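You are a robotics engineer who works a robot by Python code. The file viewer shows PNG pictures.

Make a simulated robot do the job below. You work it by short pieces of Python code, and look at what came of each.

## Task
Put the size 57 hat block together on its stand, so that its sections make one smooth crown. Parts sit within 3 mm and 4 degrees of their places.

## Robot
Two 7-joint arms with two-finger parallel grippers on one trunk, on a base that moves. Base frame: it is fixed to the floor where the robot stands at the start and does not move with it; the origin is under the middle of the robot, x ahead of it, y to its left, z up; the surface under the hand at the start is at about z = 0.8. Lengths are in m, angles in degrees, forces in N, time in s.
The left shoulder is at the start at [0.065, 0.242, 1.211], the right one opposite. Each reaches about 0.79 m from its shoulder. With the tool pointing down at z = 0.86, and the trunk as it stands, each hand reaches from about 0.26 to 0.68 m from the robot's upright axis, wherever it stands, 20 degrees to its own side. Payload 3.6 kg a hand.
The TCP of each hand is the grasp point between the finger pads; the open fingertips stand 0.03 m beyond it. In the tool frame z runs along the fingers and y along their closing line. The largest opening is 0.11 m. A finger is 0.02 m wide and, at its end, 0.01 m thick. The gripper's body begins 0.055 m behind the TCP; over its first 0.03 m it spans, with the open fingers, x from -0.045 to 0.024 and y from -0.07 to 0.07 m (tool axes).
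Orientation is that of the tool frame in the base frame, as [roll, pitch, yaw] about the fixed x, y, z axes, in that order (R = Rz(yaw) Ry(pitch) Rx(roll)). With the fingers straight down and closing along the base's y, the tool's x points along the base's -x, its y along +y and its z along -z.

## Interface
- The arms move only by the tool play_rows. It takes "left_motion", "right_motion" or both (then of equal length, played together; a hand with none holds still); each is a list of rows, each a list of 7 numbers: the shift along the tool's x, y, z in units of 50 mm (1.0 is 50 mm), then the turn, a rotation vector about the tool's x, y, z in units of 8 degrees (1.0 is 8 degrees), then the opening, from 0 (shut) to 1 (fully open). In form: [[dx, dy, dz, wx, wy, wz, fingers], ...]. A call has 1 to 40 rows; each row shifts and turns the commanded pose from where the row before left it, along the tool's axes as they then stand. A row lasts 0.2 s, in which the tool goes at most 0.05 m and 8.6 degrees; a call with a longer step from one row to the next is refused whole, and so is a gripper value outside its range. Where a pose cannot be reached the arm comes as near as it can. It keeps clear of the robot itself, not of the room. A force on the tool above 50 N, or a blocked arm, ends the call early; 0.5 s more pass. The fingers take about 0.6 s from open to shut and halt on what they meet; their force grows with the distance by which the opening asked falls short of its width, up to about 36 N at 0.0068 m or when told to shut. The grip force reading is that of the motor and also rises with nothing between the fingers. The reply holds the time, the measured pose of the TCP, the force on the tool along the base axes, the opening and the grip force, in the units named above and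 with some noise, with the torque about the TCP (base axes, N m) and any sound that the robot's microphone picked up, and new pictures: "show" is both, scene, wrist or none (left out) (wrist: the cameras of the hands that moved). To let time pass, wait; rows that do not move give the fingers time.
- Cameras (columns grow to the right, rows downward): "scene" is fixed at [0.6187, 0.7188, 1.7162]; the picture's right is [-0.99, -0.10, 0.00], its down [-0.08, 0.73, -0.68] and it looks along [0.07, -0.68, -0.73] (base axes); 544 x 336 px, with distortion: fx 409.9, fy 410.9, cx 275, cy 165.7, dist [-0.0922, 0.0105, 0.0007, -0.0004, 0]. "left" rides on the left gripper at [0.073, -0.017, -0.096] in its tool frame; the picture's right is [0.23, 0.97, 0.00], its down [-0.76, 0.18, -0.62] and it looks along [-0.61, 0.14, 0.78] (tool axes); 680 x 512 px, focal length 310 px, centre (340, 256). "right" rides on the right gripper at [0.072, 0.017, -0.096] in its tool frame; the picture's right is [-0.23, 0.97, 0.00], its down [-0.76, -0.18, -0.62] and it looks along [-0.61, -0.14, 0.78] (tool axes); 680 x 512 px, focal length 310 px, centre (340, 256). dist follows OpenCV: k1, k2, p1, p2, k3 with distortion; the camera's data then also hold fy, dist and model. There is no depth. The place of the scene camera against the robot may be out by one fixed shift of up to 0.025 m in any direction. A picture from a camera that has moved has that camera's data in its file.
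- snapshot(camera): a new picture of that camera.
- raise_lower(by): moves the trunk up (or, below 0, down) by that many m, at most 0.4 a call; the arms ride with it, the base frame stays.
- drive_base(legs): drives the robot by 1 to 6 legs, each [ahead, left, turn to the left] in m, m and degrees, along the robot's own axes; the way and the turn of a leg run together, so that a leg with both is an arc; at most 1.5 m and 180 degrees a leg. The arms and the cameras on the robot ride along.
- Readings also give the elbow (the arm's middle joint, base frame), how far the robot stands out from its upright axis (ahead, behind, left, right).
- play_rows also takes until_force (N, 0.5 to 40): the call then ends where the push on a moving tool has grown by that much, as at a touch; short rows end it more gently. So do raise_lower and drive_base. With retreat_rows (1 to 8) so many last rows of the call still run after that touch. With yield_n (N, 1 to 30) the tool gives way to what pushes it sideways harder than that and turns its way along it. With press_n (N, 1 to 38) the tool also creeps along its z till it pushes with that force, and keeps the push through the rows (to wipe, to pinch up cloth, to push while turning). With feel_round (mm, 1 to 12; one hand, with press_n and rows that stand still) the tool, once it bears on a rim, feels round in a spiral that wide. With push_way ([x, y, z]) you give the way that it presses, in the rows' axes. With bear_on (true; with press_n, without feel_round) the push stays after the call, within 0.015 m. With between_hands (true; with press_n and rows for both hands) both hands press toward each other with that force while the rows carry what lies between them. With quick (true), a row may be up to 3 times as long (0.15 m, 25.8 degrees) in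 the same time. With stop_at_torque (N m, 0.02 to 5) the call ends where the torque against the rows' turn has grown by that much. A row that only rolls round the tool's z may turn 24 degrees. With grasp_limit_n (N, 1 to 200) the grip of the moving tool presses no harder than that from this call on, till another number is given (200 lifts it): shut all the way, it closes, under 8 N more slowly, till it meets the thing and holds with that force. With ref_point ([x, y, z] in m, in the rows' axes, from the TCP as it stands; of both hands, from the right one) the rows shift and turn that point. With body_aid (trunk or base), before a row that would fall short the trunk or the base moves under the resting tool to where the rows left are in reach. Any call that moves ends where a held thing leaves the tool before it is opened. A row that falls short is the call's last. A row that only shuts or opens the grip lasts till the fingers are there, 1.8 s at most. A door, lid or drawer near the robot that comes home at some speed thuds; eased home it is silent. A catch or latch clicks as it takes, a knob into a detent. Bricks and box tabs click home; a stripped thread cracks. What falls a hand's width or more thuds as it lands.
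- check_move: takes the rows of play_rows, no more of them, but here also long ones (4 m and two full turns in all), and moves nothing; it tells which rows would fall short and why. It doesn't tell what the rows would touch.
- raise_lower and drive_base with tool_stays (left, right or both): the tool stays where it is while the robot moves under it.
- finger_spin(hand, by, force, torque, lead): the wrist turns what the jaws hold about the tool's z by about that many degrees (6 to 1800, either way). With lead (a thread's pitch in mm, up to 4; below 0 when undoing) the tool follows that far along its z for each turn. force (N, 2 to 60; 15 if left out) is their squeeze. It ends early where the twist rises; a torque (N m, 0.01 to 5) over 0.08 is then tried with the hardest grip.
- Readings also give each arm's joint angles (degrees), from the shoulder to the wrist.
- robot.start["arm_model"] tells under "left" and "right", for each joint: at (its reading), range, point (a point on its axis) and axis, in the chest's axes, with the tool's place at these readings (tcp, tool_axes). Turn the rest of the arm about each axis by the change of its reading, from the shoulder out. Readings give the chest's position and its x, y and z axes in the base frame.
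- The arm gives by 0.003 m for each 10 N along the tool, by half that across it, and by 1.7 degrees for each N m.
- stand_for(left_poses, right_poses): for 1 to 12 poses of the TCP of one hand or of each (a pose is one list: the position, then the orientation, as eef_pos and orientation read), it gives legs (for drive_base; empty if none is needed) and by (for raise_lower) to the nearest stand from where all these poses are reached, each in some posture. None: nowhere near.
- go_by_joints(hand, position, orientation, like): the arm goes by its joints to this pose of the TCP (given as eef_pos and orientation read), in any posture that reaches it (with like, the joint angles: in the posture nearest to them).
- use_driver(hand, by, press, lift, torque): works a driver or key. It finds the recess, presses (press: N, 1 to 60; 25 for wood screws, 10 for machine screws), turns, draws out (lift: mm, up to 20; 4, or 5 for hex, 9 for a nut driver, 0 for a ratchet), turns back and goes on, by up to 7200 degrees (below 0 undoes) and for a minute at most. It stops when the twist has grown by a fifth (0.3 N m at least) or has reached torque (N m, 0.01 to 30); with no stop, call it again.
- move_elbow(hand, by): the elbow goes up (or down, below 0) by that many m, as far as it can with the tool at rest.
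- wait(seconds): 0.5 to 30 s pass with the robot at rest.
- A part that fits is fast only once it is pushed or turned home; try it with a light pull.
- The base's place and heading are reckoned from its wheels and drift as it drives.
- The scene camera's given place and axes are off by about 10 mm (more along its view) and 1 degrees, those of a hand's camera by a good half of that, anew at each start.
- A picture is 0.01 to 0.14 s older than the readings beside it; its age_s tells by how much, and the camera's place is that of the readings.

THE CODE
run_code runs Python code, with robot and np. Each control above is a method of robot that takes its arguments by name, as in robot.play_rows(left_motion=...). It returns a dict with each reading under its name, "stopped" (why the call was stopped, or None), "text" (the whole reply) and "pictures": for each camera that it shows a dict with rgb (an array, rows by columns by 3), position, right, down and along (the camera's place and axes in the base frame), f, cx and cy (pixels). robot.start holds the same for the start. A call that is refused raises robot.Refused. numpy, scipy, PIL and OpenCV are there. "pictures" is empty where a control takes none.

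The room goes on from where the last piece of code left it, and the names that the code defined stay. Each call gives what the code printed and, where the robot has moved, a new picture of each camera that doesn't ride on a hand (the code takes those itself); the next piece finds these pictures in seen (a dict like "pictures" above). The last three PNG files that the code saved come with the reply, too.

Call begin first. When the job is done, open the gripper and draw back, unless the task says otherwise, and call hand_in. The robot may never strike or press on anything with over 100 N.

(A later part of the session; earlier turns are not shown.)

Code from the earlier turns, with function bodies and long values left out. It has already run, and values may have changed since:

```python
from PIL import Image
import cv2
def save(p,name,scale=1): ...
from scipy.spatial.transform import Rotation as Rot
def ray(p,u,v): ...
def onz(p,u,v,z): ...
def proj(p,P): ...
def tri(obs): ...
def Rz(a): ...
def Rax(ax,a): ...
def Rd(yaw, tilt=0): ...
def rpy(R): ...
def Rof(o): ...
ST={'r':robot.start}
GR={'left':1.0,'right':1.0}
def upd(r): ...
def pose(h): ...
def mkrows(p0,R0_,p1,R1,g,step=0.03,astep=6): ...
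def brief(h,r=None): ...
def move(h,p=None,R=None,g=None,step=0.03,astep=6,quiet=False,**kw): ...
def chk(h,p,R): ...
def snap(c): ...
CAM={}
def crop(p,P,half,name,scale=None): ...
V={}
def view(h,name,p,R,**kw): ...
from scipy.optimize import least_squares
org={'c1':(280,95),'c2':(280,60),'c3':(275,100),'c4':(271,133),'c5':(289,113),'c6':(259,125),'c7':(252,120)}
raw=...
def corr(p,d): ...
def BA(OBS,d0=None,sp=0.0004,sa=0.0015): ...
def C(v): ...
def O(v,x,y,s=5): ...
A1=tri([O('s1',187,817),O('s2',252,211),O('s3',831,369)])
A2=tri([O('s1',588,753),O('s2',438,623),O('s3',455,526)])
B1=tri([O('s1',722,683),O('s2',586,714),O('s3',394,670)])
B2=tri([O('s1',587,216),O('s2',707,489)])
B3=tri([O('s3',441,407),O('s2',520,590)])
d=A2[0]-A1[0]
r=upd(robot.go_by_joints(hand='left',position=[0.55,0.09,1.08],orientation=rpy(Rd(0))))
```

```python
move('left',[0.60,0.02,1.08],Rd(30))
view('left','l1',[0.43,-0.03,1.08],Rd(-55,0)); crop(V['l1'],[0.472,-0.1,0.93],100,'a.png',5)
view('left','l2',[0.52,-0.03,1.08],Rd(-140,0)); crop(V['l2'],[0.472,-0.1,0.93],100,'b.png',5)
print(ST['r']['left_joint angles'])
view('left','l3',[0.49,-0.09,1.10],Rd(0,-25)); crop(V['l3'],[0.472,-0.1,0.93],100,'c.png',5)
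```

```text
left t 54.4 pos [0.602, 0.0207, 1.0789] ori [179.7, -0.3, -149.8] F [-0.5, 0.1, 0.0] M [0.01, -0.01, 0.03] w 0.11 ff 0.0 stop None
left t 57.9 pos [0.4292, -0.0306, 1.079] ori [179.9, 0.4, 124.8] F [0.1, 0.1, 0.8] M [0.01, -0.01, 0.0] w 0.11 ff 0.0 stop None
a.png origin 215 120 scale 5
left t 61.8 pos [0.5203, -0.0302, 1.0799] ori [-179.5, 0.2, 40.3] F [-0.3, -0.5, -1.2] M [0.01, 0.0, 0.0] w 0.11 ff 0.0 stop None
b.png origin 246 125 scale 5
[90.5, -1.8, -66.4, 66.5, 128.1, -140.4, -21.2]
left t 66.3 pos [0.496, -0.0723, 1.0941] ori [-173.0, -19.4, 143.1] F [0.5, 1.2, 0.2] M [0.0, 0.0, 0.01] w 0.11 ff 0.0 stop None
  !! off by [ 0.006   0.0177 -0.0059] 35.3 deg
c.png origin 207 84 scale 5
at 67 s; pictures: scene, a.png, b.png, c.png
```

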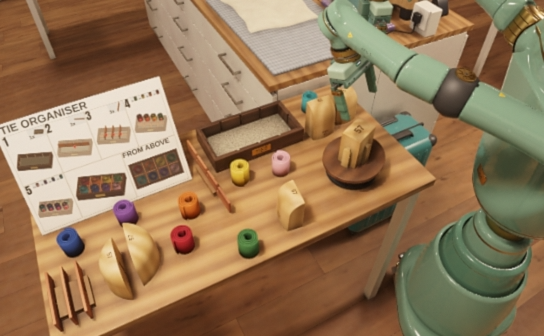

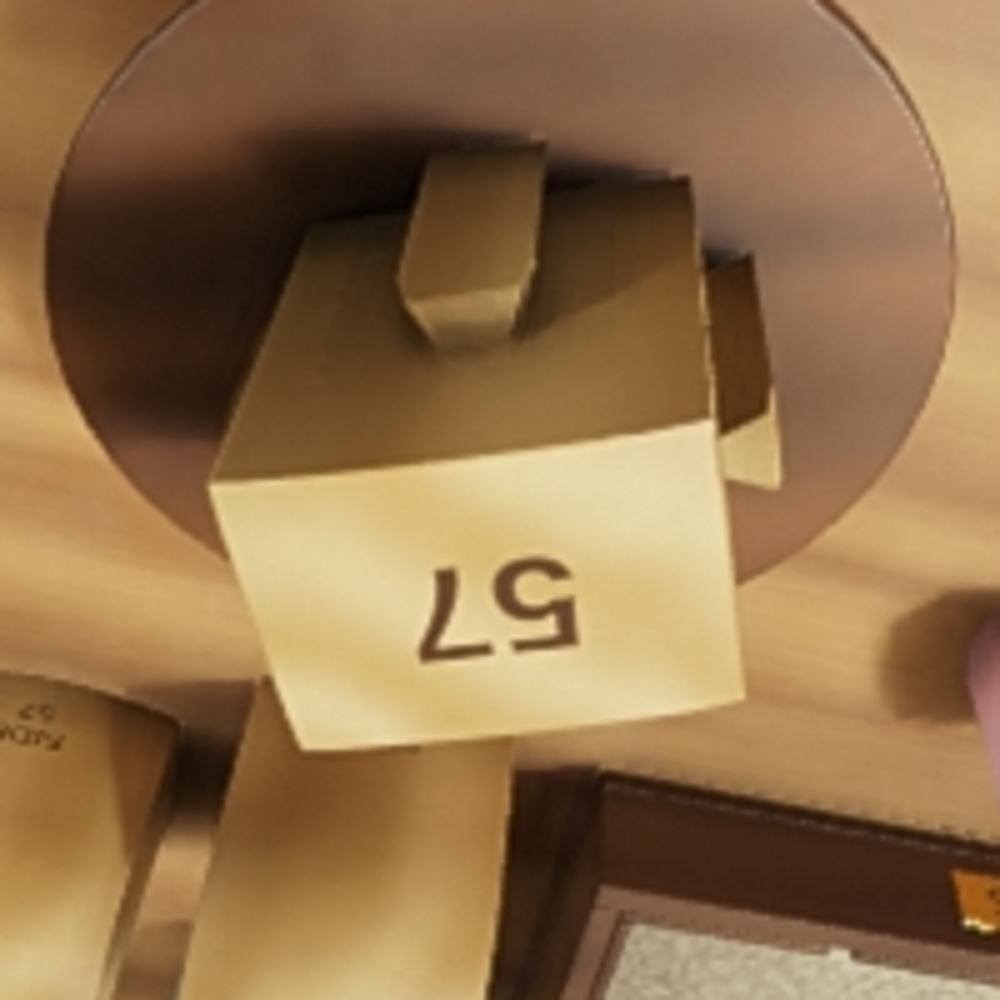

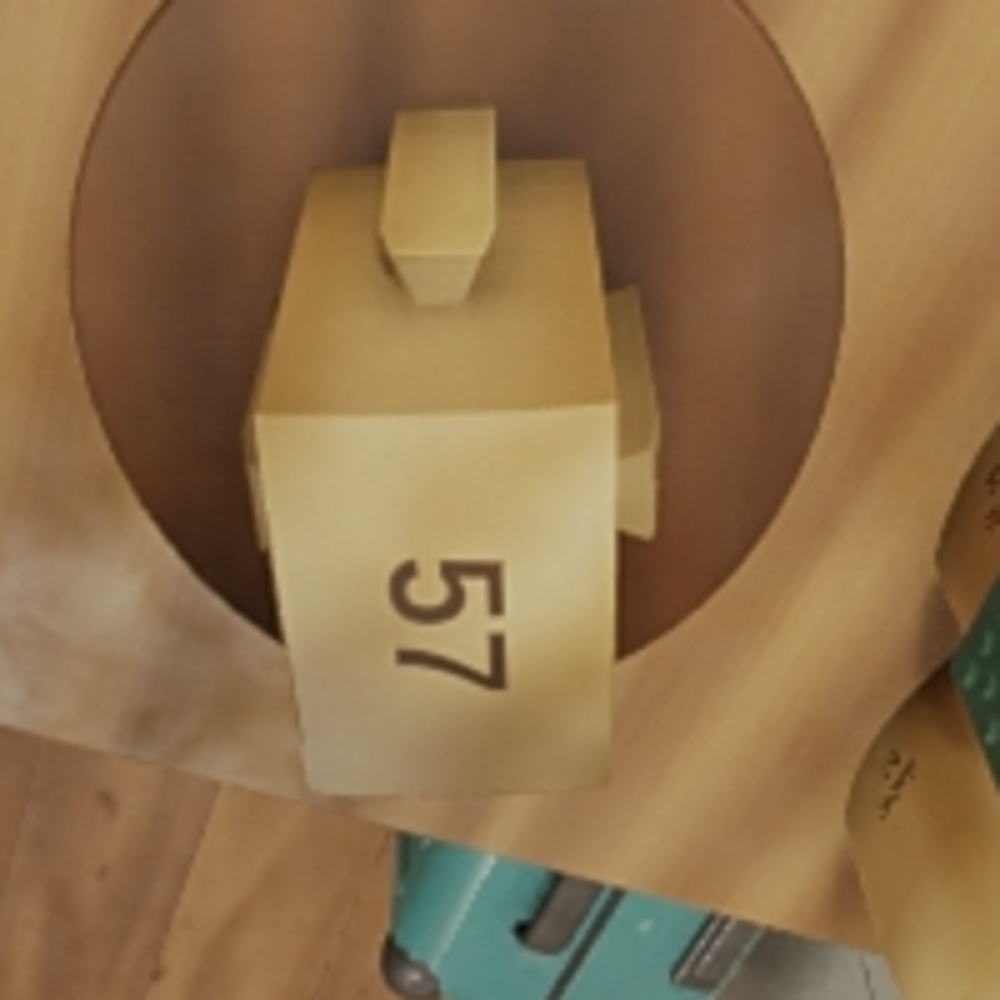

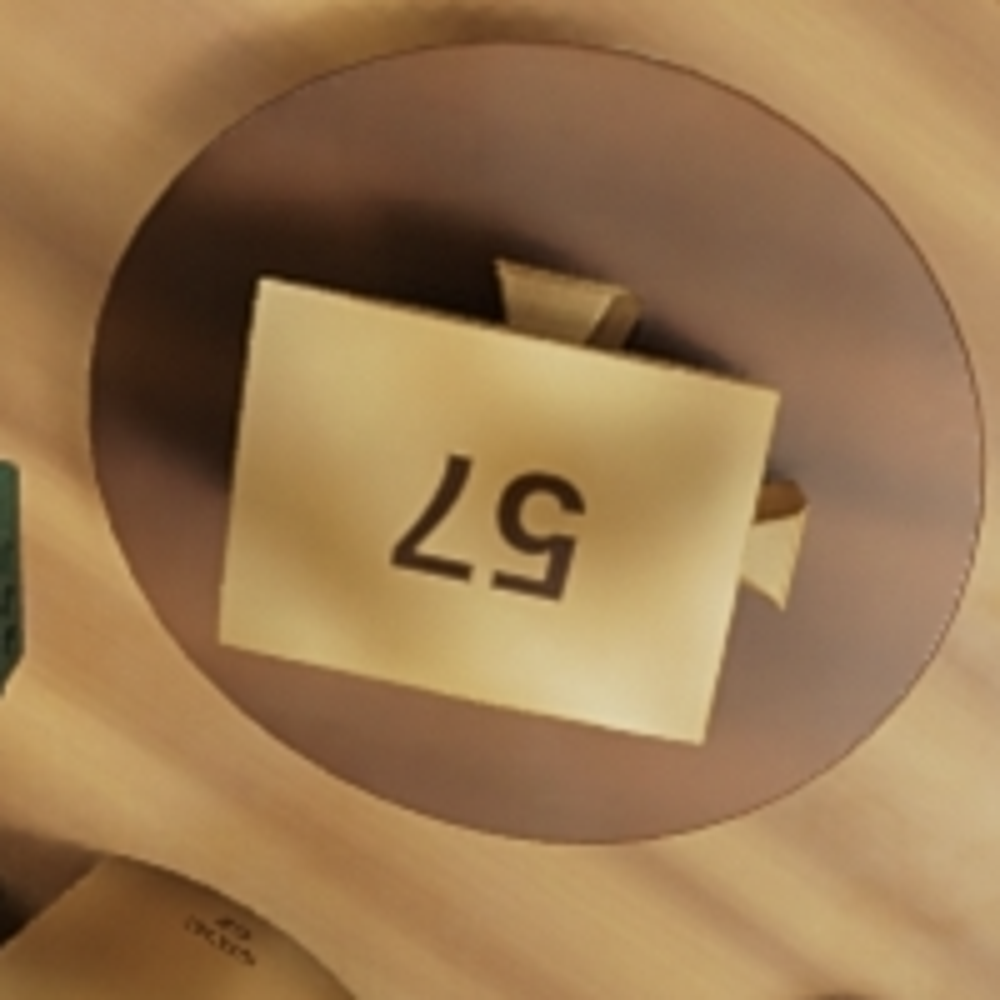

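```python
print(ST['r']['text'])
org.update(l1=(215,120),l2=(246,125),l3=(207,84),a2=(228,99),a3=(264,110),s4=(259,107))
raw.update(l1=dict(TL=(747,698),TR=(303,752),BR=(208,485),BL=(714,420),bBL=(691,176),bBR=(307,227),Bo0=(546,141),Bo1=(428,152),Bt0=(522,286),Bt1=(407,298),Lo0=(751,253),Lt0=(768,413),Lt1=(780,490),b_bo2=(182,723)),
 l2=dict(TL=(617,403),TR=(608,790),BR=(309,792),BL=(256,415),bBL=(315,170),bTL=(585,159),Lo0=(396,111),Lo1=(495,107),Lt0=(391,255),Lt1=(481,254),To0=(638,285),Tt1=(655,541)),
 l3=dict(TL=(704,746),TR=(218,642),BR=(259,277),BL=(780,392),Bt0=(617,293),Bt1=(497,269),Lt0=(799,512),Lt1=(784,611)))
raw.update(s1=dict(b_t1=(187,817),b_t2=(588,753),b_bo1=(153,427),b_bo2=(495,347),x_t=(722,683),x_bo=(587,216)),
 s2=dict(b_t1=(252,211),b_t2=(438,623),x_t=(586,714),x_bo=(707,489)),
 s3=dict(b_t1=(831,369),b_t2=(455,526),b_bi1=(779,183),x_t=(394,670)),
 s4=dict(b_t1=(193,464),b_t2=(495,864),b_bo1=(452,85),b_bi1=(254,220),x_bo=(847,483)),
 a2=dict(a_t1=(454,247),a_t2=(323,785),a_bi1=(511,38),a_bo1=(755,122)),
 a3=dict(a_t1=(762,862),a_t2=(402,517),a_bi1=(697,541),a_bi2=(416,247),a_bo2=(247,402)))
SC={v:5 for v in org}; SC.update(s4=6,a2=6,a3=6)
def mkobs(vs): return [(v,n,org[v][0]+x/SC[v],org[v][1]+y/SC[v]) for v in vs for n,(x,y) in raw[v].items()]
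def BA2(OBS,sp=0.0004,sa=0.0015):
    names=sorted({o[1] for o in OBS}); names=[n for n in names if sum(o[1]==n for o in OBS)>1]
    OB=[o for o in OBS if o[1] in names]; vs=sorted({o[0] for o in OB})
    X0=np.array([tri([(V[v],u,w) for v,m,u,w in OB if m==n])[0] for n in names])
    idx={v:[i for i,o in enumerate(OB) if o[0]==v] for v in vs}; pi=np.array([names.index(o[1]) for o in OB]); uv=np.array([o[2:] for o in OB])
    def res(x):
        d={'right':x[:6],'left':x[6:12]};e=x[12:12+6*len(vs)].reshape(-1,6);X=x[12+6*len(vs):].reshape(-1,3)
        r=np.zeros((len(OB),2))
        for i,v in enumerate(vs): r[idx[v]]=(proj(corr(corr(V[v],d[V[v]['hand']]),e[i]),X[pi[idx[v]]])-uv[idx[v]])/0.4
        return np.concatenate([np.ravel(r),x[:3]/0.005,x[3:6]/0.01,x[6:9]/0.005,x[9:12]/0.01,(e[:,:3]/sp).ravel(),(e[:,3:]/sa).ravel()])
    s=least_squares(res,np.concatenate([np.zeros(12+6*len(vs)),X0.ravel()]),x_scale=0.001)
    sd=np.sqrt(np.diag(np.linalg.inv(s.jac.T@s.jac)))
    print('rms px',np.sqrt(np.mean(s.fun[:2*len(OB)]**2))*0.4)
    for k in (0,6): print('d',s.x[k:k+3]*1000,np.degrees(s.x[k+3:k+6]),'sd',sd[k:k+3]*1000,np.degrees(sd[k+3:k+6]))
    e=s.x[12:12+6*len(vs)].reshape(-1,6)
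    for i,v in enumerate(vs): print(v,(e[i,:3]*1000).round(2),np.degrees(e[i,3:]).round(2))
    r=s.fun[:2*len(OB)].reshape(-1,2)*0.4
    print([(o[:2],x.round(1)) for o,x in zip(OB,r) if np.linalg.norm(x)>1])
    return {'right':s.x[:6],'left':s.x[6:12]},dict(zip(names,s.x[12+6*len(vs):].reshape(-1,3)))
OBS=mkobs(raw)+[('s1','tc',472/1.5,419/1.5),('s2','tc',340/1.5,278/1.5),('s3','tc',565/1.5,3/1.5),('c1','tc',73/1.5,287/1.5),('c2','tc',74/1.5,270/1.5),('a1','a_t1',528/1.5,283/1.5),('a1','a_t2',411/1.5,306/1.5),('a1','a_bi1',524/1.5,227/1.5),('a1','a_bi2',433/1.5,246/1.5)]
DC,PT=BA2(OBS)
for n in PT: print(n,PT[n])
```

```text
time: 66.8
left_eef_pos: [0.496, -0.0725, 1.0942]
left_orientation: [-172.9, -19.4, 143.0]
left_contact_force: [0.3, -0.4, 0.0]
left_mean force: [-0.03, -0.07, -0.27]
left_moment: [0.01, 0.02, -0.03]
left_width: 0.11
left_finger_force: 0.2
left_joint angles: [103.7, -22.1, -86.8, 24.4, 164.4, -149.6, 75.2]
left_elbow: [0.3428, 0.1007, 1.2398]
right_eef_pos: [0.449, -0.33, 1.1208]
right_orientation: [180.0, 0.1, -164.9]
right_contact_force: [0.1, -0.3, -0.4]
right_mean force: [0.62, -0.3, -0.22]
right_moment: [0.01, -0.02, -0.01]
right_width: 0.1099
right_finger_force: 0.0
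right_joint angles: [117.8, 63.0, -97.3, 106.5, 143.5, -121.0, 70.1]
right_elbow: [0.2252, -0.5052, 1.2641]
trunk travel left (down, up): [-0.327, 0.436]
robot x, y, heading: [-0.0006, -0.0012, -0.1]
stands out: [0.619, 0.303, 0.311, 0.575]
chest position: [0.0461, -0.0, 1.2126]
chest axes: [[0.992, 0.0, -0.1261], [0.0, 1.0, 0.0002], [0.1261, -0.0002, 0.992]]
rms px 0.3185280902866766
d [-4.4578  2.5253 -0.8634] [0.0025 0.17   0.4831] sd [0.587  0.8636 1.589 ] [0.1269 0.1071 0.1237]
d [ 3.3068 -2.2321 -1.6623] [ 0.1281 -0.0993  0.2091] sd [0.6798 0.966  1.6743] [0.1707 0.14   0.1418]
a1 [-0.05 -0.18 -0.16] [ 0.07  0.   -0.01]
a2 [0.18 0.13 0.16] [-0.04  0.03 -0.01]
a3 [0.08 0.11 0.04] [-0.04 -0.01  0.01]
c1 [ 0.76 -0.16 -0.91] [0.15 0.11 0.06]
c2 [-0.09 -0.52  0.25] [0.15 0.07 0.16]
c3 [0.01 0.12 0.18] [-0.04 -0.04 -0.02]
c4 [0.13 0.03 0.1 ] [-0.01  0.02 -0.01]
c5 [-0.39  0.05 -0.4 ] [ 0.01 -0.04 -0.07]
c6 [0.21 0.16 0.2 ] [-0.04  0.06  0.03]
c7 [-0.37 -0.43  0.38] [ 0.03 -0.1   0.01]
l1 [-0.39  0.4   0.1 ] [-0.08 -0.06  0.05]
l2 [ 0.88 -0.44 -0.2 ] [ 0.08  0.18 -0.02]
l3 [-0.68 -0.03  0.05] [ 0.02 -0.14 -0.01]
s1 [-0.21  0.25  0.02] [-0.12 -0.02 -0.03]
s2 [-0.16  0.32 -0.34] [-0.04 -0.06  0.11]
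s3 [-0.19 -0.17  0.24] [-0.02 -0.02 -0.18]
s4 [0.27 0.37 0.28] [-0.07  0.03 -0.04]
[(('l3', 'Lt1'), array([-0. , -1.2])), (('s2', 'x_bo'), array([0.9, 0.6]))]
BL [ 0.4696 -0.0454  0.963 ]
BR [ 0.4243 -0.1118  0.9639]
Bo0 [ 0.4454 -0.0636  0.8587]
Bo1 [ 0.4303 -0.0811  0.8648]
Bt0 [ 0.4445 -0.0648  0.9276]
Bt1 [ 0.4333 -0.0818  0.9269]
Lo0 [ 0.491  -0.0471  0.8614]
Lo1 [ 0.5076 -0.0578  0.8626]
Lt0 [ 0.4916 -0.0492  0.9265]
Lt1 [ 0.505  -0.0574  0.9291]
Ro0 [ 0.4534 -0.1451  0.8617]
Ro1 [ 0.4284 -0.1282  0.862 ]
TL [ 0.516  -0.077   0.9631]
TR [ 0.4708 -0.1434  0.9643]
To0 [ 0.5098 -0.107   0.8625]
Tt0 [ 0.5077 -0.108   0.9288]
Tt1 [ 0.4962 -0.1245  0.9277]
a_bi1 [0.6018 0.1162 0.8005]
a_bi2 [0.6361 0.0458 0.7978]
a_t1 [0.6017 0.1163 0.9018]
a_t2 [0.6357 0.0445 0.9023]
bBL [ 0.47   -0.0461  0.8613]
bBR [ 0.4237 -0.1117  0.8627]
bTL [ 0.5158 -0.0777  0.8612]
bTR [ 0.4712 -0.1439  0.8633]
b_bi1 [ 0.4717 -0.3733  0.8025]
b_bo1 [ 0.4485 -0.3386  0.7988]
b_bo2 [ 0.5136 -0.2917  0.8028]
b_t1 [ 0.4715 -0.3728  0.9012]
b_t2 [ 0.5386 -0.3294  0.9024]
tc [ 0.5068 -0.5328  0.795 ]
x_bo [ 0.5197 -0.2604  0.8012]
x_t [ 0.5477 -0.302   0.915 ]
at 67 s; pictures: none, as the robot has not moved
```

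```python
def O(v,n): x,y=raw[v][n]; return (C(v),org[v][0]+x/SC[v],org[v][1]+y/SC[v])
for zt in (0.798,0.80,0.802):
    print(zt,'a end1',np.linalg.norm(onz(*O('a2','a_bi1'),zt)-onz(*O('a2','a_bo1'),zt)),'a end2',np.linalg.norm(onz(*O('a3','a_bi2'),zt)-onz(*O('a3','a_bo2'),zt)),
      'b end1',np.linalg.norm(onz(*O('s4','b_bi1'),zt)-onz(*O('s4','b_bo1'),zt)))
d=PT['b_t2']-PT['b_t1'];u=d/np.linalg.norm(d);n=np.array([-u[1],u[0],0])
for v,k in (('s1','b_bo1'),('s4','b_bo1'),('s1','b_bo2'),('l1','b_bo2')):
    q=onz(*O(v,k),0.8)-PT['b_t1'];print(v,k,q@u,q@n)
cc=np.mean([PT[k] for k in ('TL','TR','BL','BR')],0)
ax=(PT['BL']-PT['BR']+PT['TL']-PT['TR']);ay=(PT['BL']-PT['TL']+PT['BR']-PT['TR'])
print(cc,np.degrees(np.arctan2(ax[1],ax[0])),np.degrees(np.arctan2(ay[1],ay[0]))-90,np.linalg.norm(ax)/2,np.linalg.norm(ay)/2)
# ortho-rectified views of the footprints
def ortho(v,o,u,n,rng,res=0.0002):
    a=np.arange(rng[0],rng[1],res);b=np.arange(rng[2],rng[3],res)
    A,B=np.meshgrid(a,b[::-1]);P=o+A[...,None]*u+B[...,None]*n
    p=C(v);uv=proj(p,P.reshape(-1,3)).reshape(A.shape+(2,)).astype(np.float32)-0.5
    im=cv2.remap(p['rgb'],uv[...,0],uv[...,1],cv2.INTER_CUBIC)
    for t in np.arange(np.ceil(rng[0]*100),rng[1]*100)/100:
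        for s in np.arange(np.ceil(rng[2]*100),rng[3]*100)/100:
            cv2.circle(im,(int(round((t-rng[0])/res)),int(round((b[-1]-s)/res))),3 if (abs(t)<1e-6 or abs(s)<1e-6) else 1,(0,0,255),-1)
    return im
ob=(PT['b_t1']+PT['b_t2'])/2;ob[2]=0.8
Image.fromarray(np.vstack([ortho('s1',ob,u,n,(-.06,.06,-.01,.07)),ortho('l1',ob,u,n,(-.06,.06,-.01,.07))])).save('a.png')
```

```text
0.798 a end1 0.0419226321206771 a end2 0.04320587115236921 b end1 0.042822928899820104
0.8 a end1 0.04166623017694208 a end2 0.04294194705756863 b end1 0.04257046990341421
0.802 a end1 0.04140982823320695 a end2 0.04267802296276795 b end1 0.042318010907008305
s1 b_bo1 -0.0014160378091238213 0.04279714234996951
s4 b_bo1 -0.0032943555037040968 0.04146336680160217
s1 b_bo2 0.07871568676231165 0.045124667292621996
l1 b_bo2 0.0784401866944819 0.044064956352996835
[ 0.4702 -0.0944  0.9636] 55.711619246485064 55.78394878955197 0.0802712794760679 0.05619181110563146
at 67 s; pictures: a.png
```

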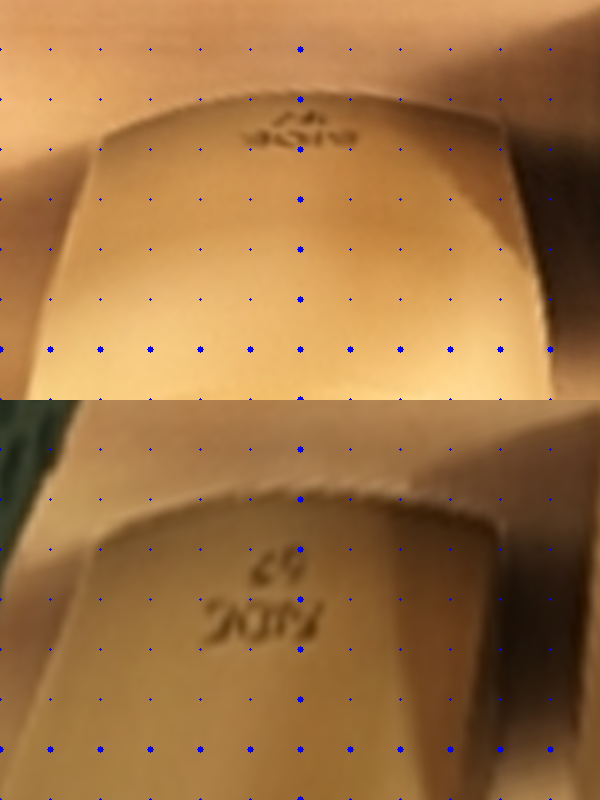

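```python
def hv(a): return np.array([np.cos(np.radians(a)),np.sin(np.radians(a)),0])
Z=np.array([0,0,1.])
r=upd(robot.go_by_joints(hand='left',position=[0.58,0.12,1.08],orientation=rpy(Rd(-40)),like=[101.7,18.7,-84.8,75.5,133.4,-120,60])); brief('left'); print(r['left_joint angles'])
da=PT['a_t2']-PT['a_t1']; aa=np.degrees(np.arctan2(da[1],da[0])); oa=(PT['a_t1']+PT['a_t2'])/2; oa[2]=0.8; ua=hv(aa); na=hv(aa+90); print(aa,oa)
def camto(h,cam,R): return np.array(cam)-R@CAM[h][0]
R=Rd(aa,0); p=camto('left',oa+na*0.022-ua*0.15+Z*0.25,R); print(p)
view('left','a4',p,R)
move('left',p+Z*0.04,R)
R=Rd(aa+180,0); p=camto('left',oa+na*0.022+ua*0.15+Z*0.25,R); print(p)
print(chk('left',(oa*[1,1,0]+Z*1.0),Rd(aa+90)))
move('left',(oa*[1,1,0]+Z*1.0),Rd(aa+90))
print(chk('left',p,R)); print(ST['r']['left_joint angles'])
crop(V['a4'],oa+na*0.022-ua*0.04+Z*0.05,80,'a.png',6)
```

```text
left t 68.7 pos [0.5813, 0.1192, 1.08] ori [179.9, 0.2, 139.8] F [0.3, 0.1, -1.0] M [0.0, 0.01, 0.03] w 0.11 ff 0.1 stop None
[97.7, 18.4, -79.5, 67.1, 129.7, -124.4, 51.8]
-64.68258263224915 [0.6187 0.0804 0.8   ]
[0.6197 0.1685 0.9539]
left t 70.1 pos [0.6177, 0.1696, 0.9531] ori [-179.4, -0.3, 115.4] F [0.1, -0.4, 0.3] M [0.0, 0.0, 0.01] w 0.11 ff 0.0 stop None
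left t 71.4 pos [0.619, 0.1691, 0.9939] ori [179.9, -0.1, 115.5] F [-0.2, -0.9, 0.2] M [0.03, 0.05, -0.03] w 0.11 ff 0.1 stop None
[0.6575 0.0111 0.9539]
every row is in reach
left t 74.8 pos [0.6186, 0.0809, 1.0002] ori [-179.9, -0.1, -155.0] F [-0.2, 0.2, -0.5] M [0.0, 0.0, 0.01] w 0.11 ff 0.0 stop None
left hand would fall short: row 6, 7, 8, 9, 10, 11, 12 (row 6: the arm is stretched; short by 0.005 m and 4.0 degrees; the last pose is in reach with the trunk moved by -0.15 m; with body_aid the robot looks for a place from which the rows are in reach)
[93.5, 5.3, -85.1, 45.0, 119.9, -110.4, 100.3]
a.png origin 227 123 scale 6
at 75 s; pictures: scene, a.png
```

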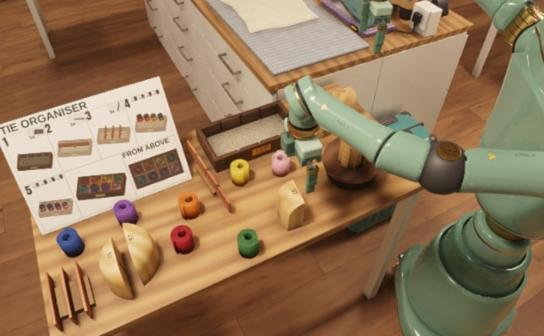

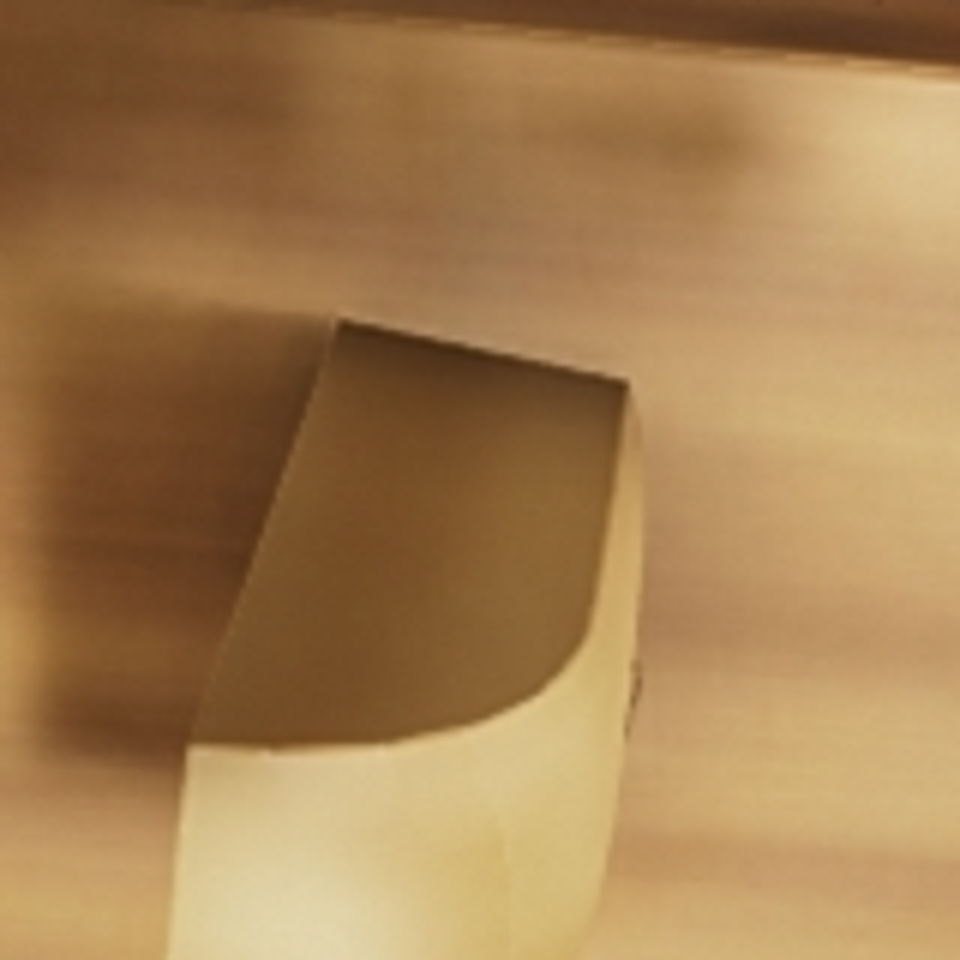

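```python
r=upd(robot.raise_lower(by=-0.15,tool_stays='both')); print(r['text'])
print(chk('left',p,R))
```

```text
time: 76.7
left_eef_pos: [0.6194, 0.0814, 1.0019]
left_orientation: [-179.9, 0.2, -154.8]
left_contact_force: [-0.4, -0.3, 0.6]
left_moment: [-0.02, -0.02, 0.01]
left_width: 0.11
left_finger_force: 0.0
left_joint angles: [107.5, 11.2, -83.8, 59.2, 132.7, -122.2, 115.7]
left_elbow: [0.4065, 0.2744, 1.1444]
right_eef_pos: [0.449, -0.3304, 1.1212]
right_orientation: [180.0, 0.2, -164.9]
right_contact_force: [-0.5, 0.0, -0.2]
right_moment: [0.03, 0.03, 0.0]
right_width: 0.1099
right_finger_force: 0.1
right_joint angles: [140.5, 61.9, -101.7, 104.9, 163.7, -135.4, 80.1]
right_elbow: [0.2364, -0.5008, 1.219]
right hand out of reach, approached as far as the arm can: row 1
trunk travel left (down, up): [-0.232, 0.531]
robot x, y, heading: [-0.0006, -0.0012, -0.1]
stands out: [0.671, 0.303, 0.344, 0.573]
chest position: [0.0767, -0.0007, 1.1212]
chest axes: [[0.9769, 0.0, -0.2138], [0.0, 1.0, 0.0001], [0.2138, -0.0001, 0.9769]]
left hand would fall short: row 12 (row 12: joint 5, 7 at its end (1 is at the shoulder); short by 0.005 m and 5.0 degrees; the last pose is in reach with the trunk moved by -0.05 m; with body_aid the robot looks for a place from which the rows are in reach)
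at 77 s; pictures: scene
```

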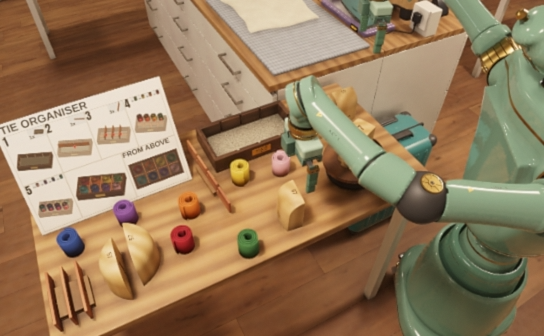

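```python
R=Rd(aa+158,0); p=camto('left',oa+na*0.022+ua*0.15+Z*0.25,R); print(p,chk('left',p,R))
view('left','a5',p,R)
move('left',p+Z*0.05,R)
crop(V['a5'],oa+na*0.022+ua*0.04+Z*0.05,80,'a.png',6)
i1=ortho('a4',oa-ua*0.04,na,Z,(-.01,.06,-.01,.11),0.00015);i2=ortho('a5',oa+ua*0.04,na,Z,(-.01,.06,-.01,.11),0.00015)
Image.fromarray(np.hstack([i1,i2])).save('b.png')
```

```text
[0.6821 0.0239 0.9539] left hand would fall short: row 7, 8, 9 (row 7: the arm is stretched; short by 0.006 m and 4.0 degrees; the last pose is in reach with the trunk moved by -0.1 m; with body_aid the robot looks for a place from which the rows are in reach)
left t 79.0 pos [0.664, 0.0384, 0.9653] ori [-180.0, 0.0, -105.2] F [-0.4, 0.7, 0.1] M [0.02, 0.04, 0.01] w 0.11 ff 0.1 stop None
  !! off by [-0.0181  0.0145  0.0114] 18.5 deg
left t 79.8 pos [0.6644, 0.0372, 0.9675] ori [-179.9, 0.0, -104.3] F [-0.7, 0.3, 0.8] M [0.01, 0.0, 0.0] w 0.11 ff 0.1 stop None
  !! off by [-0.0177  0.0133 -0.0364] 17.6 deg
a.png origin 270 89 scale 6
at 80 s; pictures: scene, a.png, b.png
```

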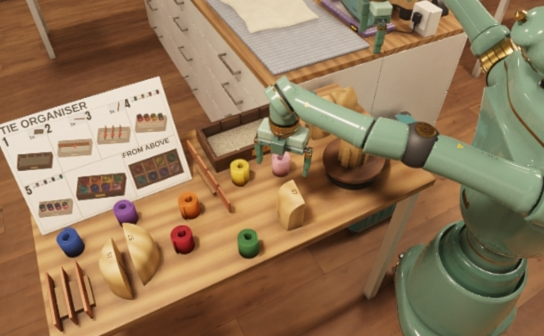

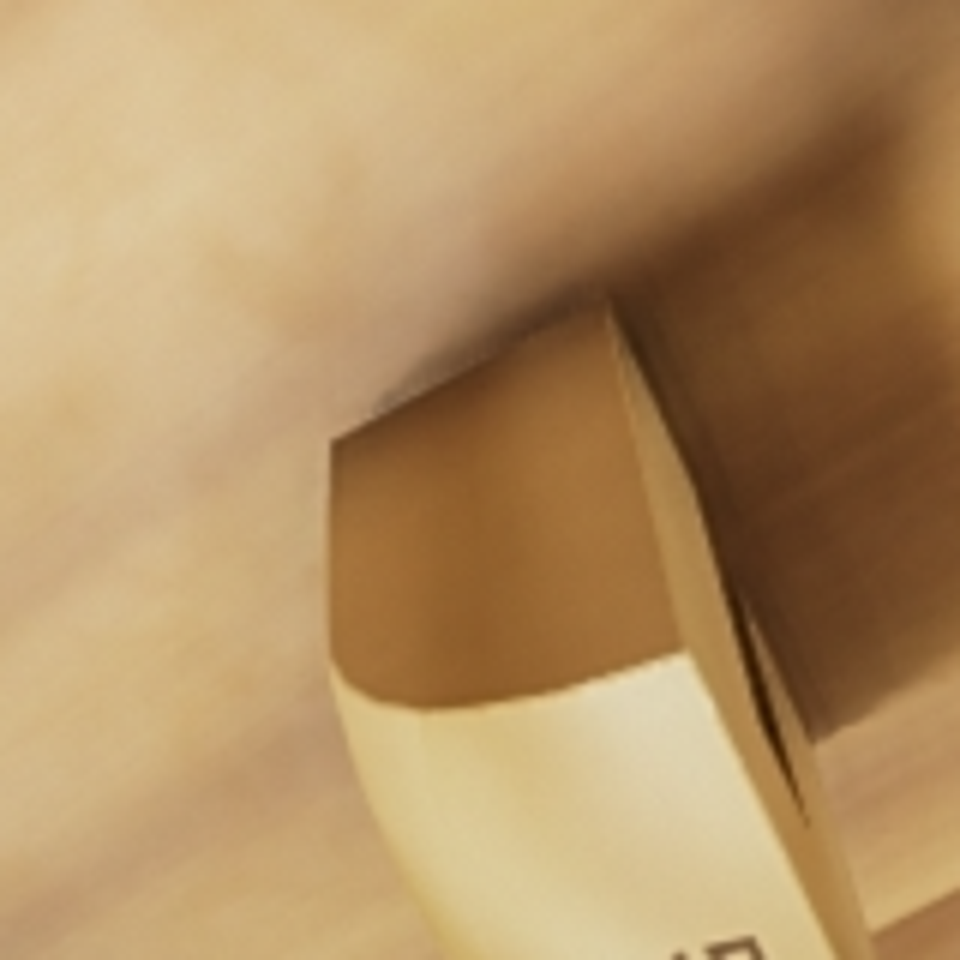

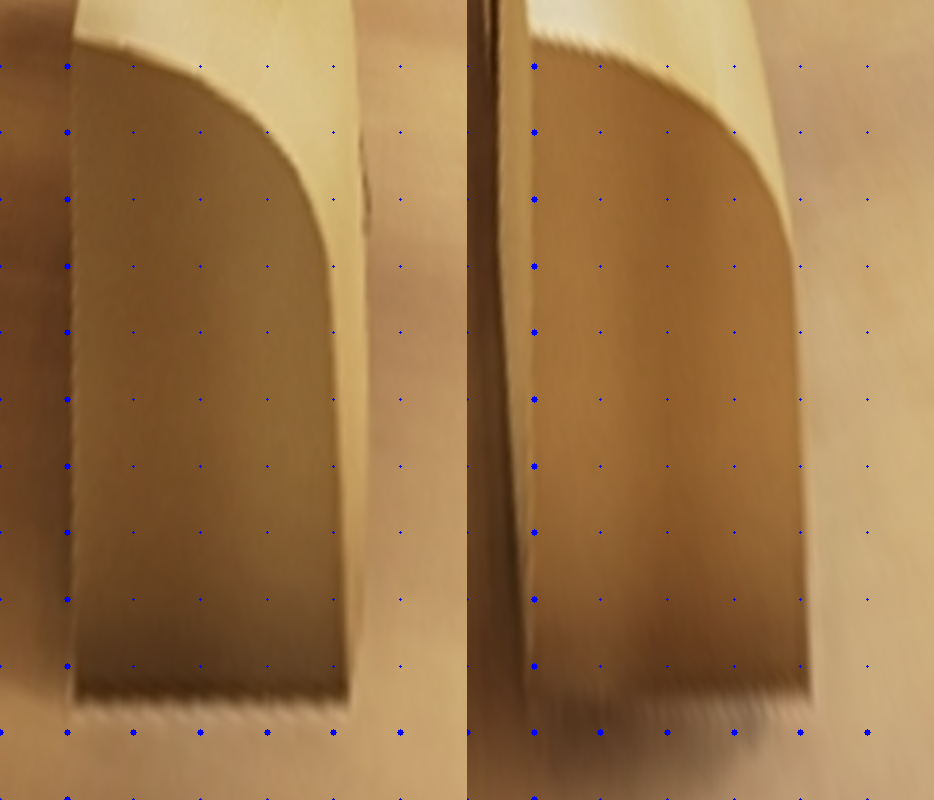

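```python
def go(h,p=None,R=None,**kw):
    p0,R0_=pose(h)
    t=chk(h,p0 if p is None else p,R0_ if R is None else R)
    if 'short' in t: raise RuntimeError(t)
    return move(h,p,R,**kw)
def view(h,name,p,R,**kw):
    go(h,p,R,**kw); upd(robot.wait(seconds=0.5)); V[name]=snap(h); V[name]['hand']=h; V[name]['tcp']=pose(h); return V[name]
def camto(h,cam,R): 
    return np.array(cam)-R@(CAM[h][0]+CAM[h][1]@DC[h][:3])
go('left',[0.61,0.07,1.0],Rd(50))
go('left',[0.60,0.08,1.0],Rd(-60))
R=Rd(aa-90,-25);p=camto('left',oa+na*0.03+Z*0.28,R);print(p)
view('left','a6',p,R)
db=PT['b_t2']-PT['b_t1']; ab=np.degrees(np.arctan2(db[1],db[0])); ub=hv(ab); nb=hv(ab+90); ob=(PT['b_t1']+PT['b_t2'])/2;ob[2]=0.8
go('right',[0.48,-0.33,1.04],Rd(0))
R=Rd(ab-90,-25);p=camto('right',ob+nb*0.03+Z*0.28,R);print(p)
view('right','s5',p,R)
i1=ortho('a6',oa+Z*0.085,ua,na,(-.06,.06,-.02,.065),0.00015);i2=ortho('s5',ob+Z*0.085,ub,nb,(-.06,.06,-.02,.065),0.00015)
Image.fromarray(np.vstack([i1,i2])).save('a.png')
```

```text
left t 81.3 pos [0.6086, 0.0699, 0.9998] ori [-179.7, 0.1, -130.1] F [-1.2, 0.3, 0.0] M [-0.02, -0.01, 0.0] w 0.11 ff 0.1 stop None
left t 85.6 pos [0.6003, 0.08, 1.0005] ori [-179.8, -0.2, 120.0] F [-0.3, -0.3, 0.0] M [0.01, 0.01, 0.0] w 0.11 ff 0.2 stop None
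[0.6277 0.0692 0.9616]
left t 89.4 pos [0.6272, 0.0698, 0.9613] ori [180.0, -25.0, 25.3] F [1.6, 0.6, 0.0] M [0.03, 0.0, -0.02] w 0.11 ff 0.1 stop None
right t 91.0 pos [0.481, -0.3303, 1.042] ori [-179.9, 0.1, 179.8] F [0.3, 0.0, -0.7] M [-0.02, 0.01, 0.01] w 0.1099 ff 0.1 stop None
[ 0.4918 -0.3516  0.9612]
right t 93.5 pos [0.4923, -0.3516, 0.9595] ori [179.8, -25.1, 123.2] F [-0.1, 0.4, 1.1] M [0.03, -0.04, 0.02] w 0.1099 ff 0.1 stop None
at 94 s; pictures: scene, a.png
```

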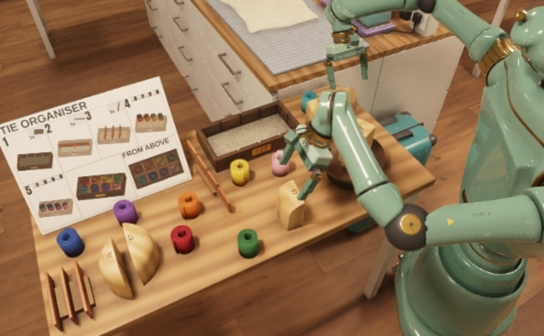

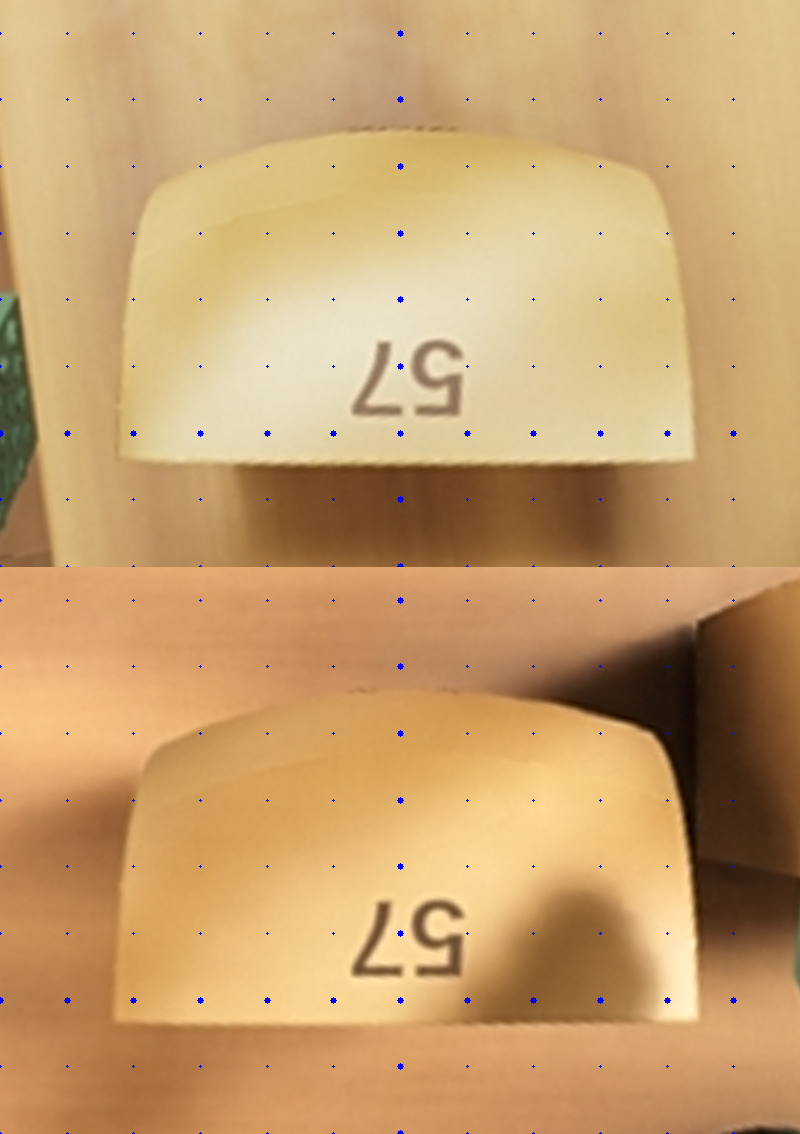

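```python
CY=55.75; C0=np.array([0.4702,-0.0944,0.862])
go('left',[0.60,0.10,1.02],Rd(-100))
go('left',[0.56,0.16,1.02],Rd(0))
go('right',[0.49,-0.345,0.99],Rd(30))
Rb=Rd(ab+90); pg=ob+nb*0.010+Z*0.080
go('right',pg+Z*0.08,Rb,g=0.088/0.11)
def fine(h,p,R,n=3,tol=0.0004):
    for i in range(n):
        upd(robot.wait(seconds=0.5))
        p0,R0_=pose(h)
        if np.linalg.norm(p0-p)<tol and np.degrees(Rot.from_matrix(R0_.T@R).magnitude())<0.2: break
        move(h,p,R,quiet=True)
    p0,R0_=pose(h); print('fine err',((p0-p)*1000).round(1),np.degrees(Rot.from_matrix(R0_@R.T).as_rotvec()).round(2))
fine('right',pg+Z*0.08,Rb)
def sv(h,name):
    V[name]=snap(h);V[name]['hand']=h;V[name]['tcp']=pose(h);return V[name]
save(sv('right','s6'),'a.png',1.5); print(ST['r']['right_joint angles'])
```

```text
left t 96.4 pos [0.6012, 0.1008, 1.0207] ori [-179.8, 0.0, 80.0] F [0.2, 0.2, -0.2] M [0.02, 0.02, 0.03] w 0.11 ff 0.1 stop None
left t 100.2 pos [0.5594, 0.1596, 1.0183] ori [179.7, 0.0, -179.9] F [0.2, -0.3, -0.4] M [-0.02, -0.01, 0.0] w 0.11 ff 0.1 stop None
right t 103.6 pos [0.4901, -0.3436, 0.9918] ori [-179.9, -0.3, -150.0] F [0.5, -0.5, 0.5] M [0.01, -0.03, 0.01] w 0.1099 ff 0.0 stop None
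right t 107.3 pos [0.4988, -0.3426, 0.9591] ori [-180.0, 0.1, -57.1] F [-1.0, 0.4, -0.9] M [-0.03, -0.05, -0.05] w 0.088 ff 0.1 stop None
fine err [-0.5  1.8 -1.5] [-0.44  0.31  0.27]
[101.5, 63.1, -81.3, 104.2, 132.9, -121.4, -40.4]
at 110 s; pictures: scene, a.png
```

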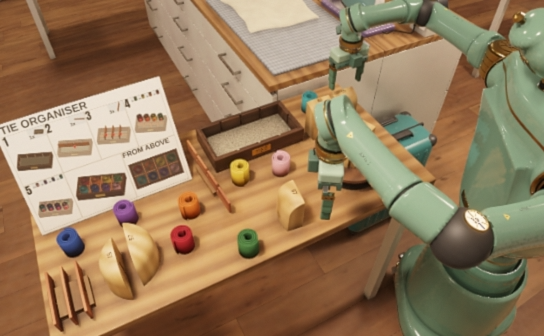

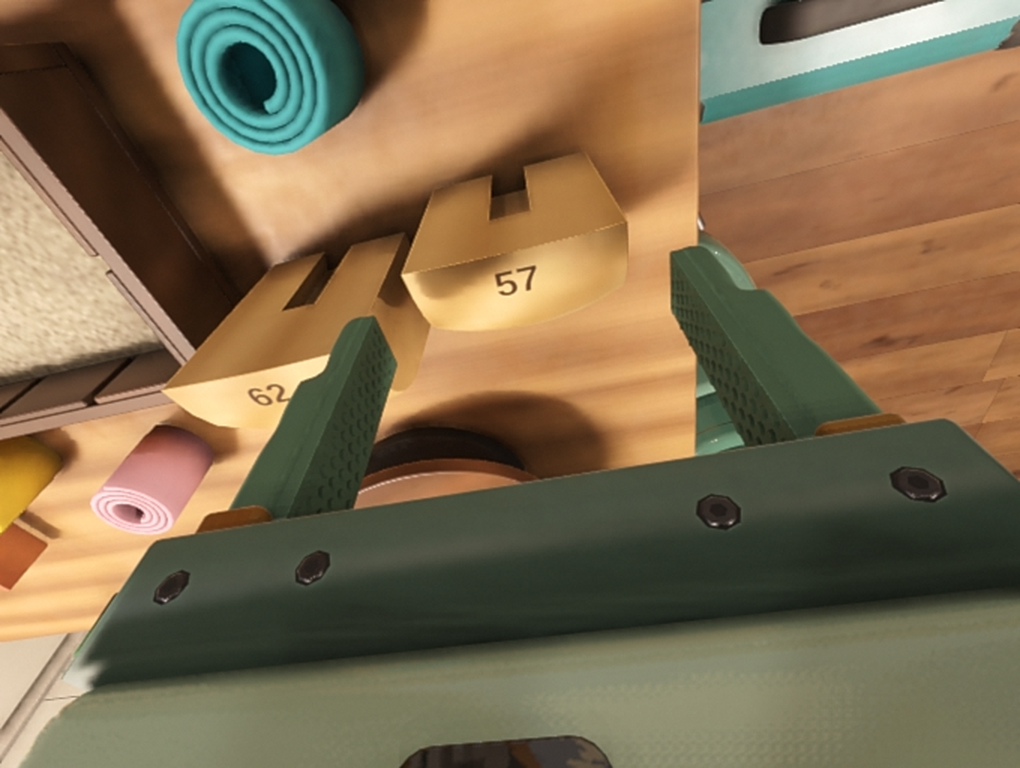

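```python
tg=pg+Z*0.08
def er(h='right'):
    p0,R0_=pose(h); return ((p0-tg)*1000).round(1),np.degrees(Rot.from_matrix(R0_@Rb.T).as_rotvec()).round(2)
for i in range(4): upd(robot.wait(seconds=0.5)); print('w',*er())
for i in range(3): upd(robot.play_rows(right_motion=[[0,0,0,0,0,0,GR['right']]]*2)); print('z',*er())
def rel(h,dp,drot=(0,0,0),n=1,hold=0,quiet=True,**kw):
    p0,R0_=pose(h)
    R1=Rot.from_rotvec(np.radians(drot)).as_matrix()@R0_
    L=max(np.linalg.norm(dp),1e-9);A=max(np.linalg.norm(drot),1e-9)
    rows=mkrows(p0,R0_,p0+np.array(dp,float),R1,GR[h],L/n,A/n)+[[0,0,0,0,0,0,GR[h]]]*hold
    r=upd(robot.play_rows(**{h+'_motion':rows},**kw))
    if not quiet: brief(h)
    return r
for dp in ([0,-0.001,0],[0,-0.001,0],[0,0,0.001],[0,0,0.001]):
    rel('right',dp); print(dp,*er()); upd(robot.wait(seconds=0.5)); print('  w',*er())
```

```text
w [-0.5  2.  -1.4] [-0.49  0.39  0.27]
w [-0.4  2.  -1.4] [-0.49  0.39  0.27]
w [-0.5  2.  -1.4] [-0.49  0.39  0.27]
w [-0.5  2.  -1.4] [-0.49  0.39  0.27]
z [-0.5  2.  -1.4] [-0.49  0.39  0.27]
z [-0.5  2.  -1.4] [-0.49  0.39  0.27]
z [-0.5  2.  -1.4] [-0.49  0.39  0.27]
[0, -0.001, 0] [-0.6 -1.9 -1.5] [-0.49  0.39  0.27]
  w [-0.5 -2.  -1.4] [-0.49  0.39  0.27]
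[0, -0.001, 0] [-0.6 -2.2 -1.5] [-0.44  0.31  0.27]
  w [-0.1 -2.2 -1.1] [-0.49  0.39  0.27]
[0, 0, 0.001] [-1.8 -2.4 -0.2] [-0.49  0.39  0.27]
  w [-1.9 -2.5 -0.2] [-0.49  0.39  0.27]
[0, 0, 0.001] [ 0.1 -2.7  0.6] [-0.49  0.39  0.27]
  w [ 0.1 -2.7  0.5] [-0.49  0.39  0.27]
at 118 s; pictures: scene
```

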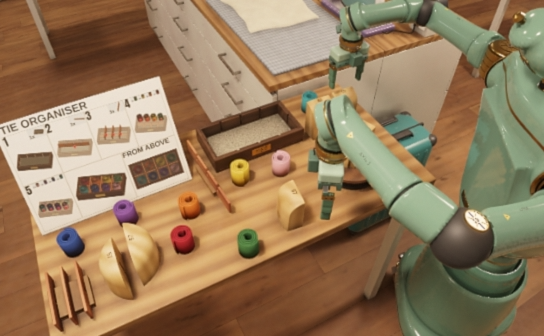

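```python
def dbg(tag):
    r=ST['r'];print(tag,*er(),np.array(r['chest position']),r['chest axes'][0],r['right_joint angles'],r['robot x, y, heading'])
dbg('0')
for dp in ([0,0.001,0],[0,0.001,0],[0,0.001,0],[0,0.001,0],[0,-0.001,0],[0,-0.001,0],[0,-0.001,0],[0,0,-0.001],[0,0,-0.001],[0,0,-0.001]):
    rel('right',dp,hold=2); dbg(dp)
```

```text
0 [ 0.1 -2.7  0.5] [-0.49  0.39  0.27] [0.0797 0.0008 1.1163] [0.9754, 0.0, -0.2205] [101.7, 63.3, -81.2, 103.9, 133.3, -121.8, -40.6] [-0.0006, -0.0012, -0.1]
[0, 0.001, 0] [-1.2  0.   0.6] [-0.49  0.39  0.27] [0.0796 0.0008 1.1163] [0.9754, 0.0, -0.2204] [101.8, 63.2, -81.3, 104.1, 133.4, -121.8, -40.3] [-0.0006, -0.0012, -0.1]
[0, 0.001, 0] [-0.9 -0.3  0.7] [-0.58  0.34  0.27] [0.0796 0.0008 1.1163] [0.9754, 0.0, -0.2204] [101.8, 63.1, -81.3, 104.1, 133.3, -121.7, -40.2] [-0.0006, -0.0012, -0.1]
[0, 0.001, 0] [0.3 2.  0.2] [-0.49  0.39  0.27] [0.0797 0.0008 1.1163] [0.9754, 0.0, -0.2205] [101.8, 62.9, -81.3, 104.1, 133.4, -121.8, -40.1] [-0.0006, -0.0012, -0.1]
[0, 0.001, 0] [-1.2  1.   1.1] [-0.58  0.34  0.27] [0.0797 0.0008 1.1163] [0.9754, 0.0, -0.2205] [101.8, 62.9, -81.3, 104.3, 133.3, -121.7, -39.9] [-0.0006, -0.0012, -0.1]
[0, -0.001, 0] [-0.6  1.8  1.5] [-0.49  0.39  0.27] [0.0797 0.0008 1.1163] [0.9754, 0.0, -0.2205] [101.8, 63.1, -81.3, 104.2, 133.4, -121.7, -40.1] [-0.0006, -0.0012, -0.1]
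[0, -0.001, 0] [-0.2  1.6  1.2] [-0.49  0.39  0.27] [0.0797 0.0008 1.1163] [0.9754, 0.0, -0.2205] [101.7, 63.0, -81.3, 104.1, 133.3, -121.7, -40.2] [-0.0006, -0.0012, -0.1]
[0, -0.001, 0] [-0.9 -1.   0.2] [-0.49  0.39  0.27] [0.0796 0.0008 1.1163] [0.9754, 0.0, -0.2204] [101.7, 63.1, -81.2, 104.0, 133.3, -121.7, -40.4] [-0.0006, -0.0012, -0.1]
[0, 0, -0.001] [-0.7 -0.6  1. ] [-0.44  0.31  0.27] [0.0797 0.0008 1.1163] [0.9754, 0.0, -0.2205] [101.6, 63.2, -81.2, 104.1, 133.2, -121.6, -40.5] [-0.0006, -0.0012, -0.1]
[0, 0, -0.001] [ 0.1  0.1 -1.2] [-0.58  0.34  0.27] [0.0796 0.0008 1.1163] [0.9754, 0.0, -0.2204] [101.4, 63.2, -81.2, 104.2, 132.9, -121.4, -40.5] [-0.0006, -0.0012, -0.1]
[0, 0, -0.001] [ 0.2 -0.1 -1.3] [-0.49  0.39  0.27] [0.0797 0.0008 1.1163] [0.9754, 0.0, -0.2205] [101.2, 63.1, -81.1, 104.1, 132.7, -121.3, -40.7] [-0.0006, -0.0012, -0.1]
at 125 s; pictures: scene
```

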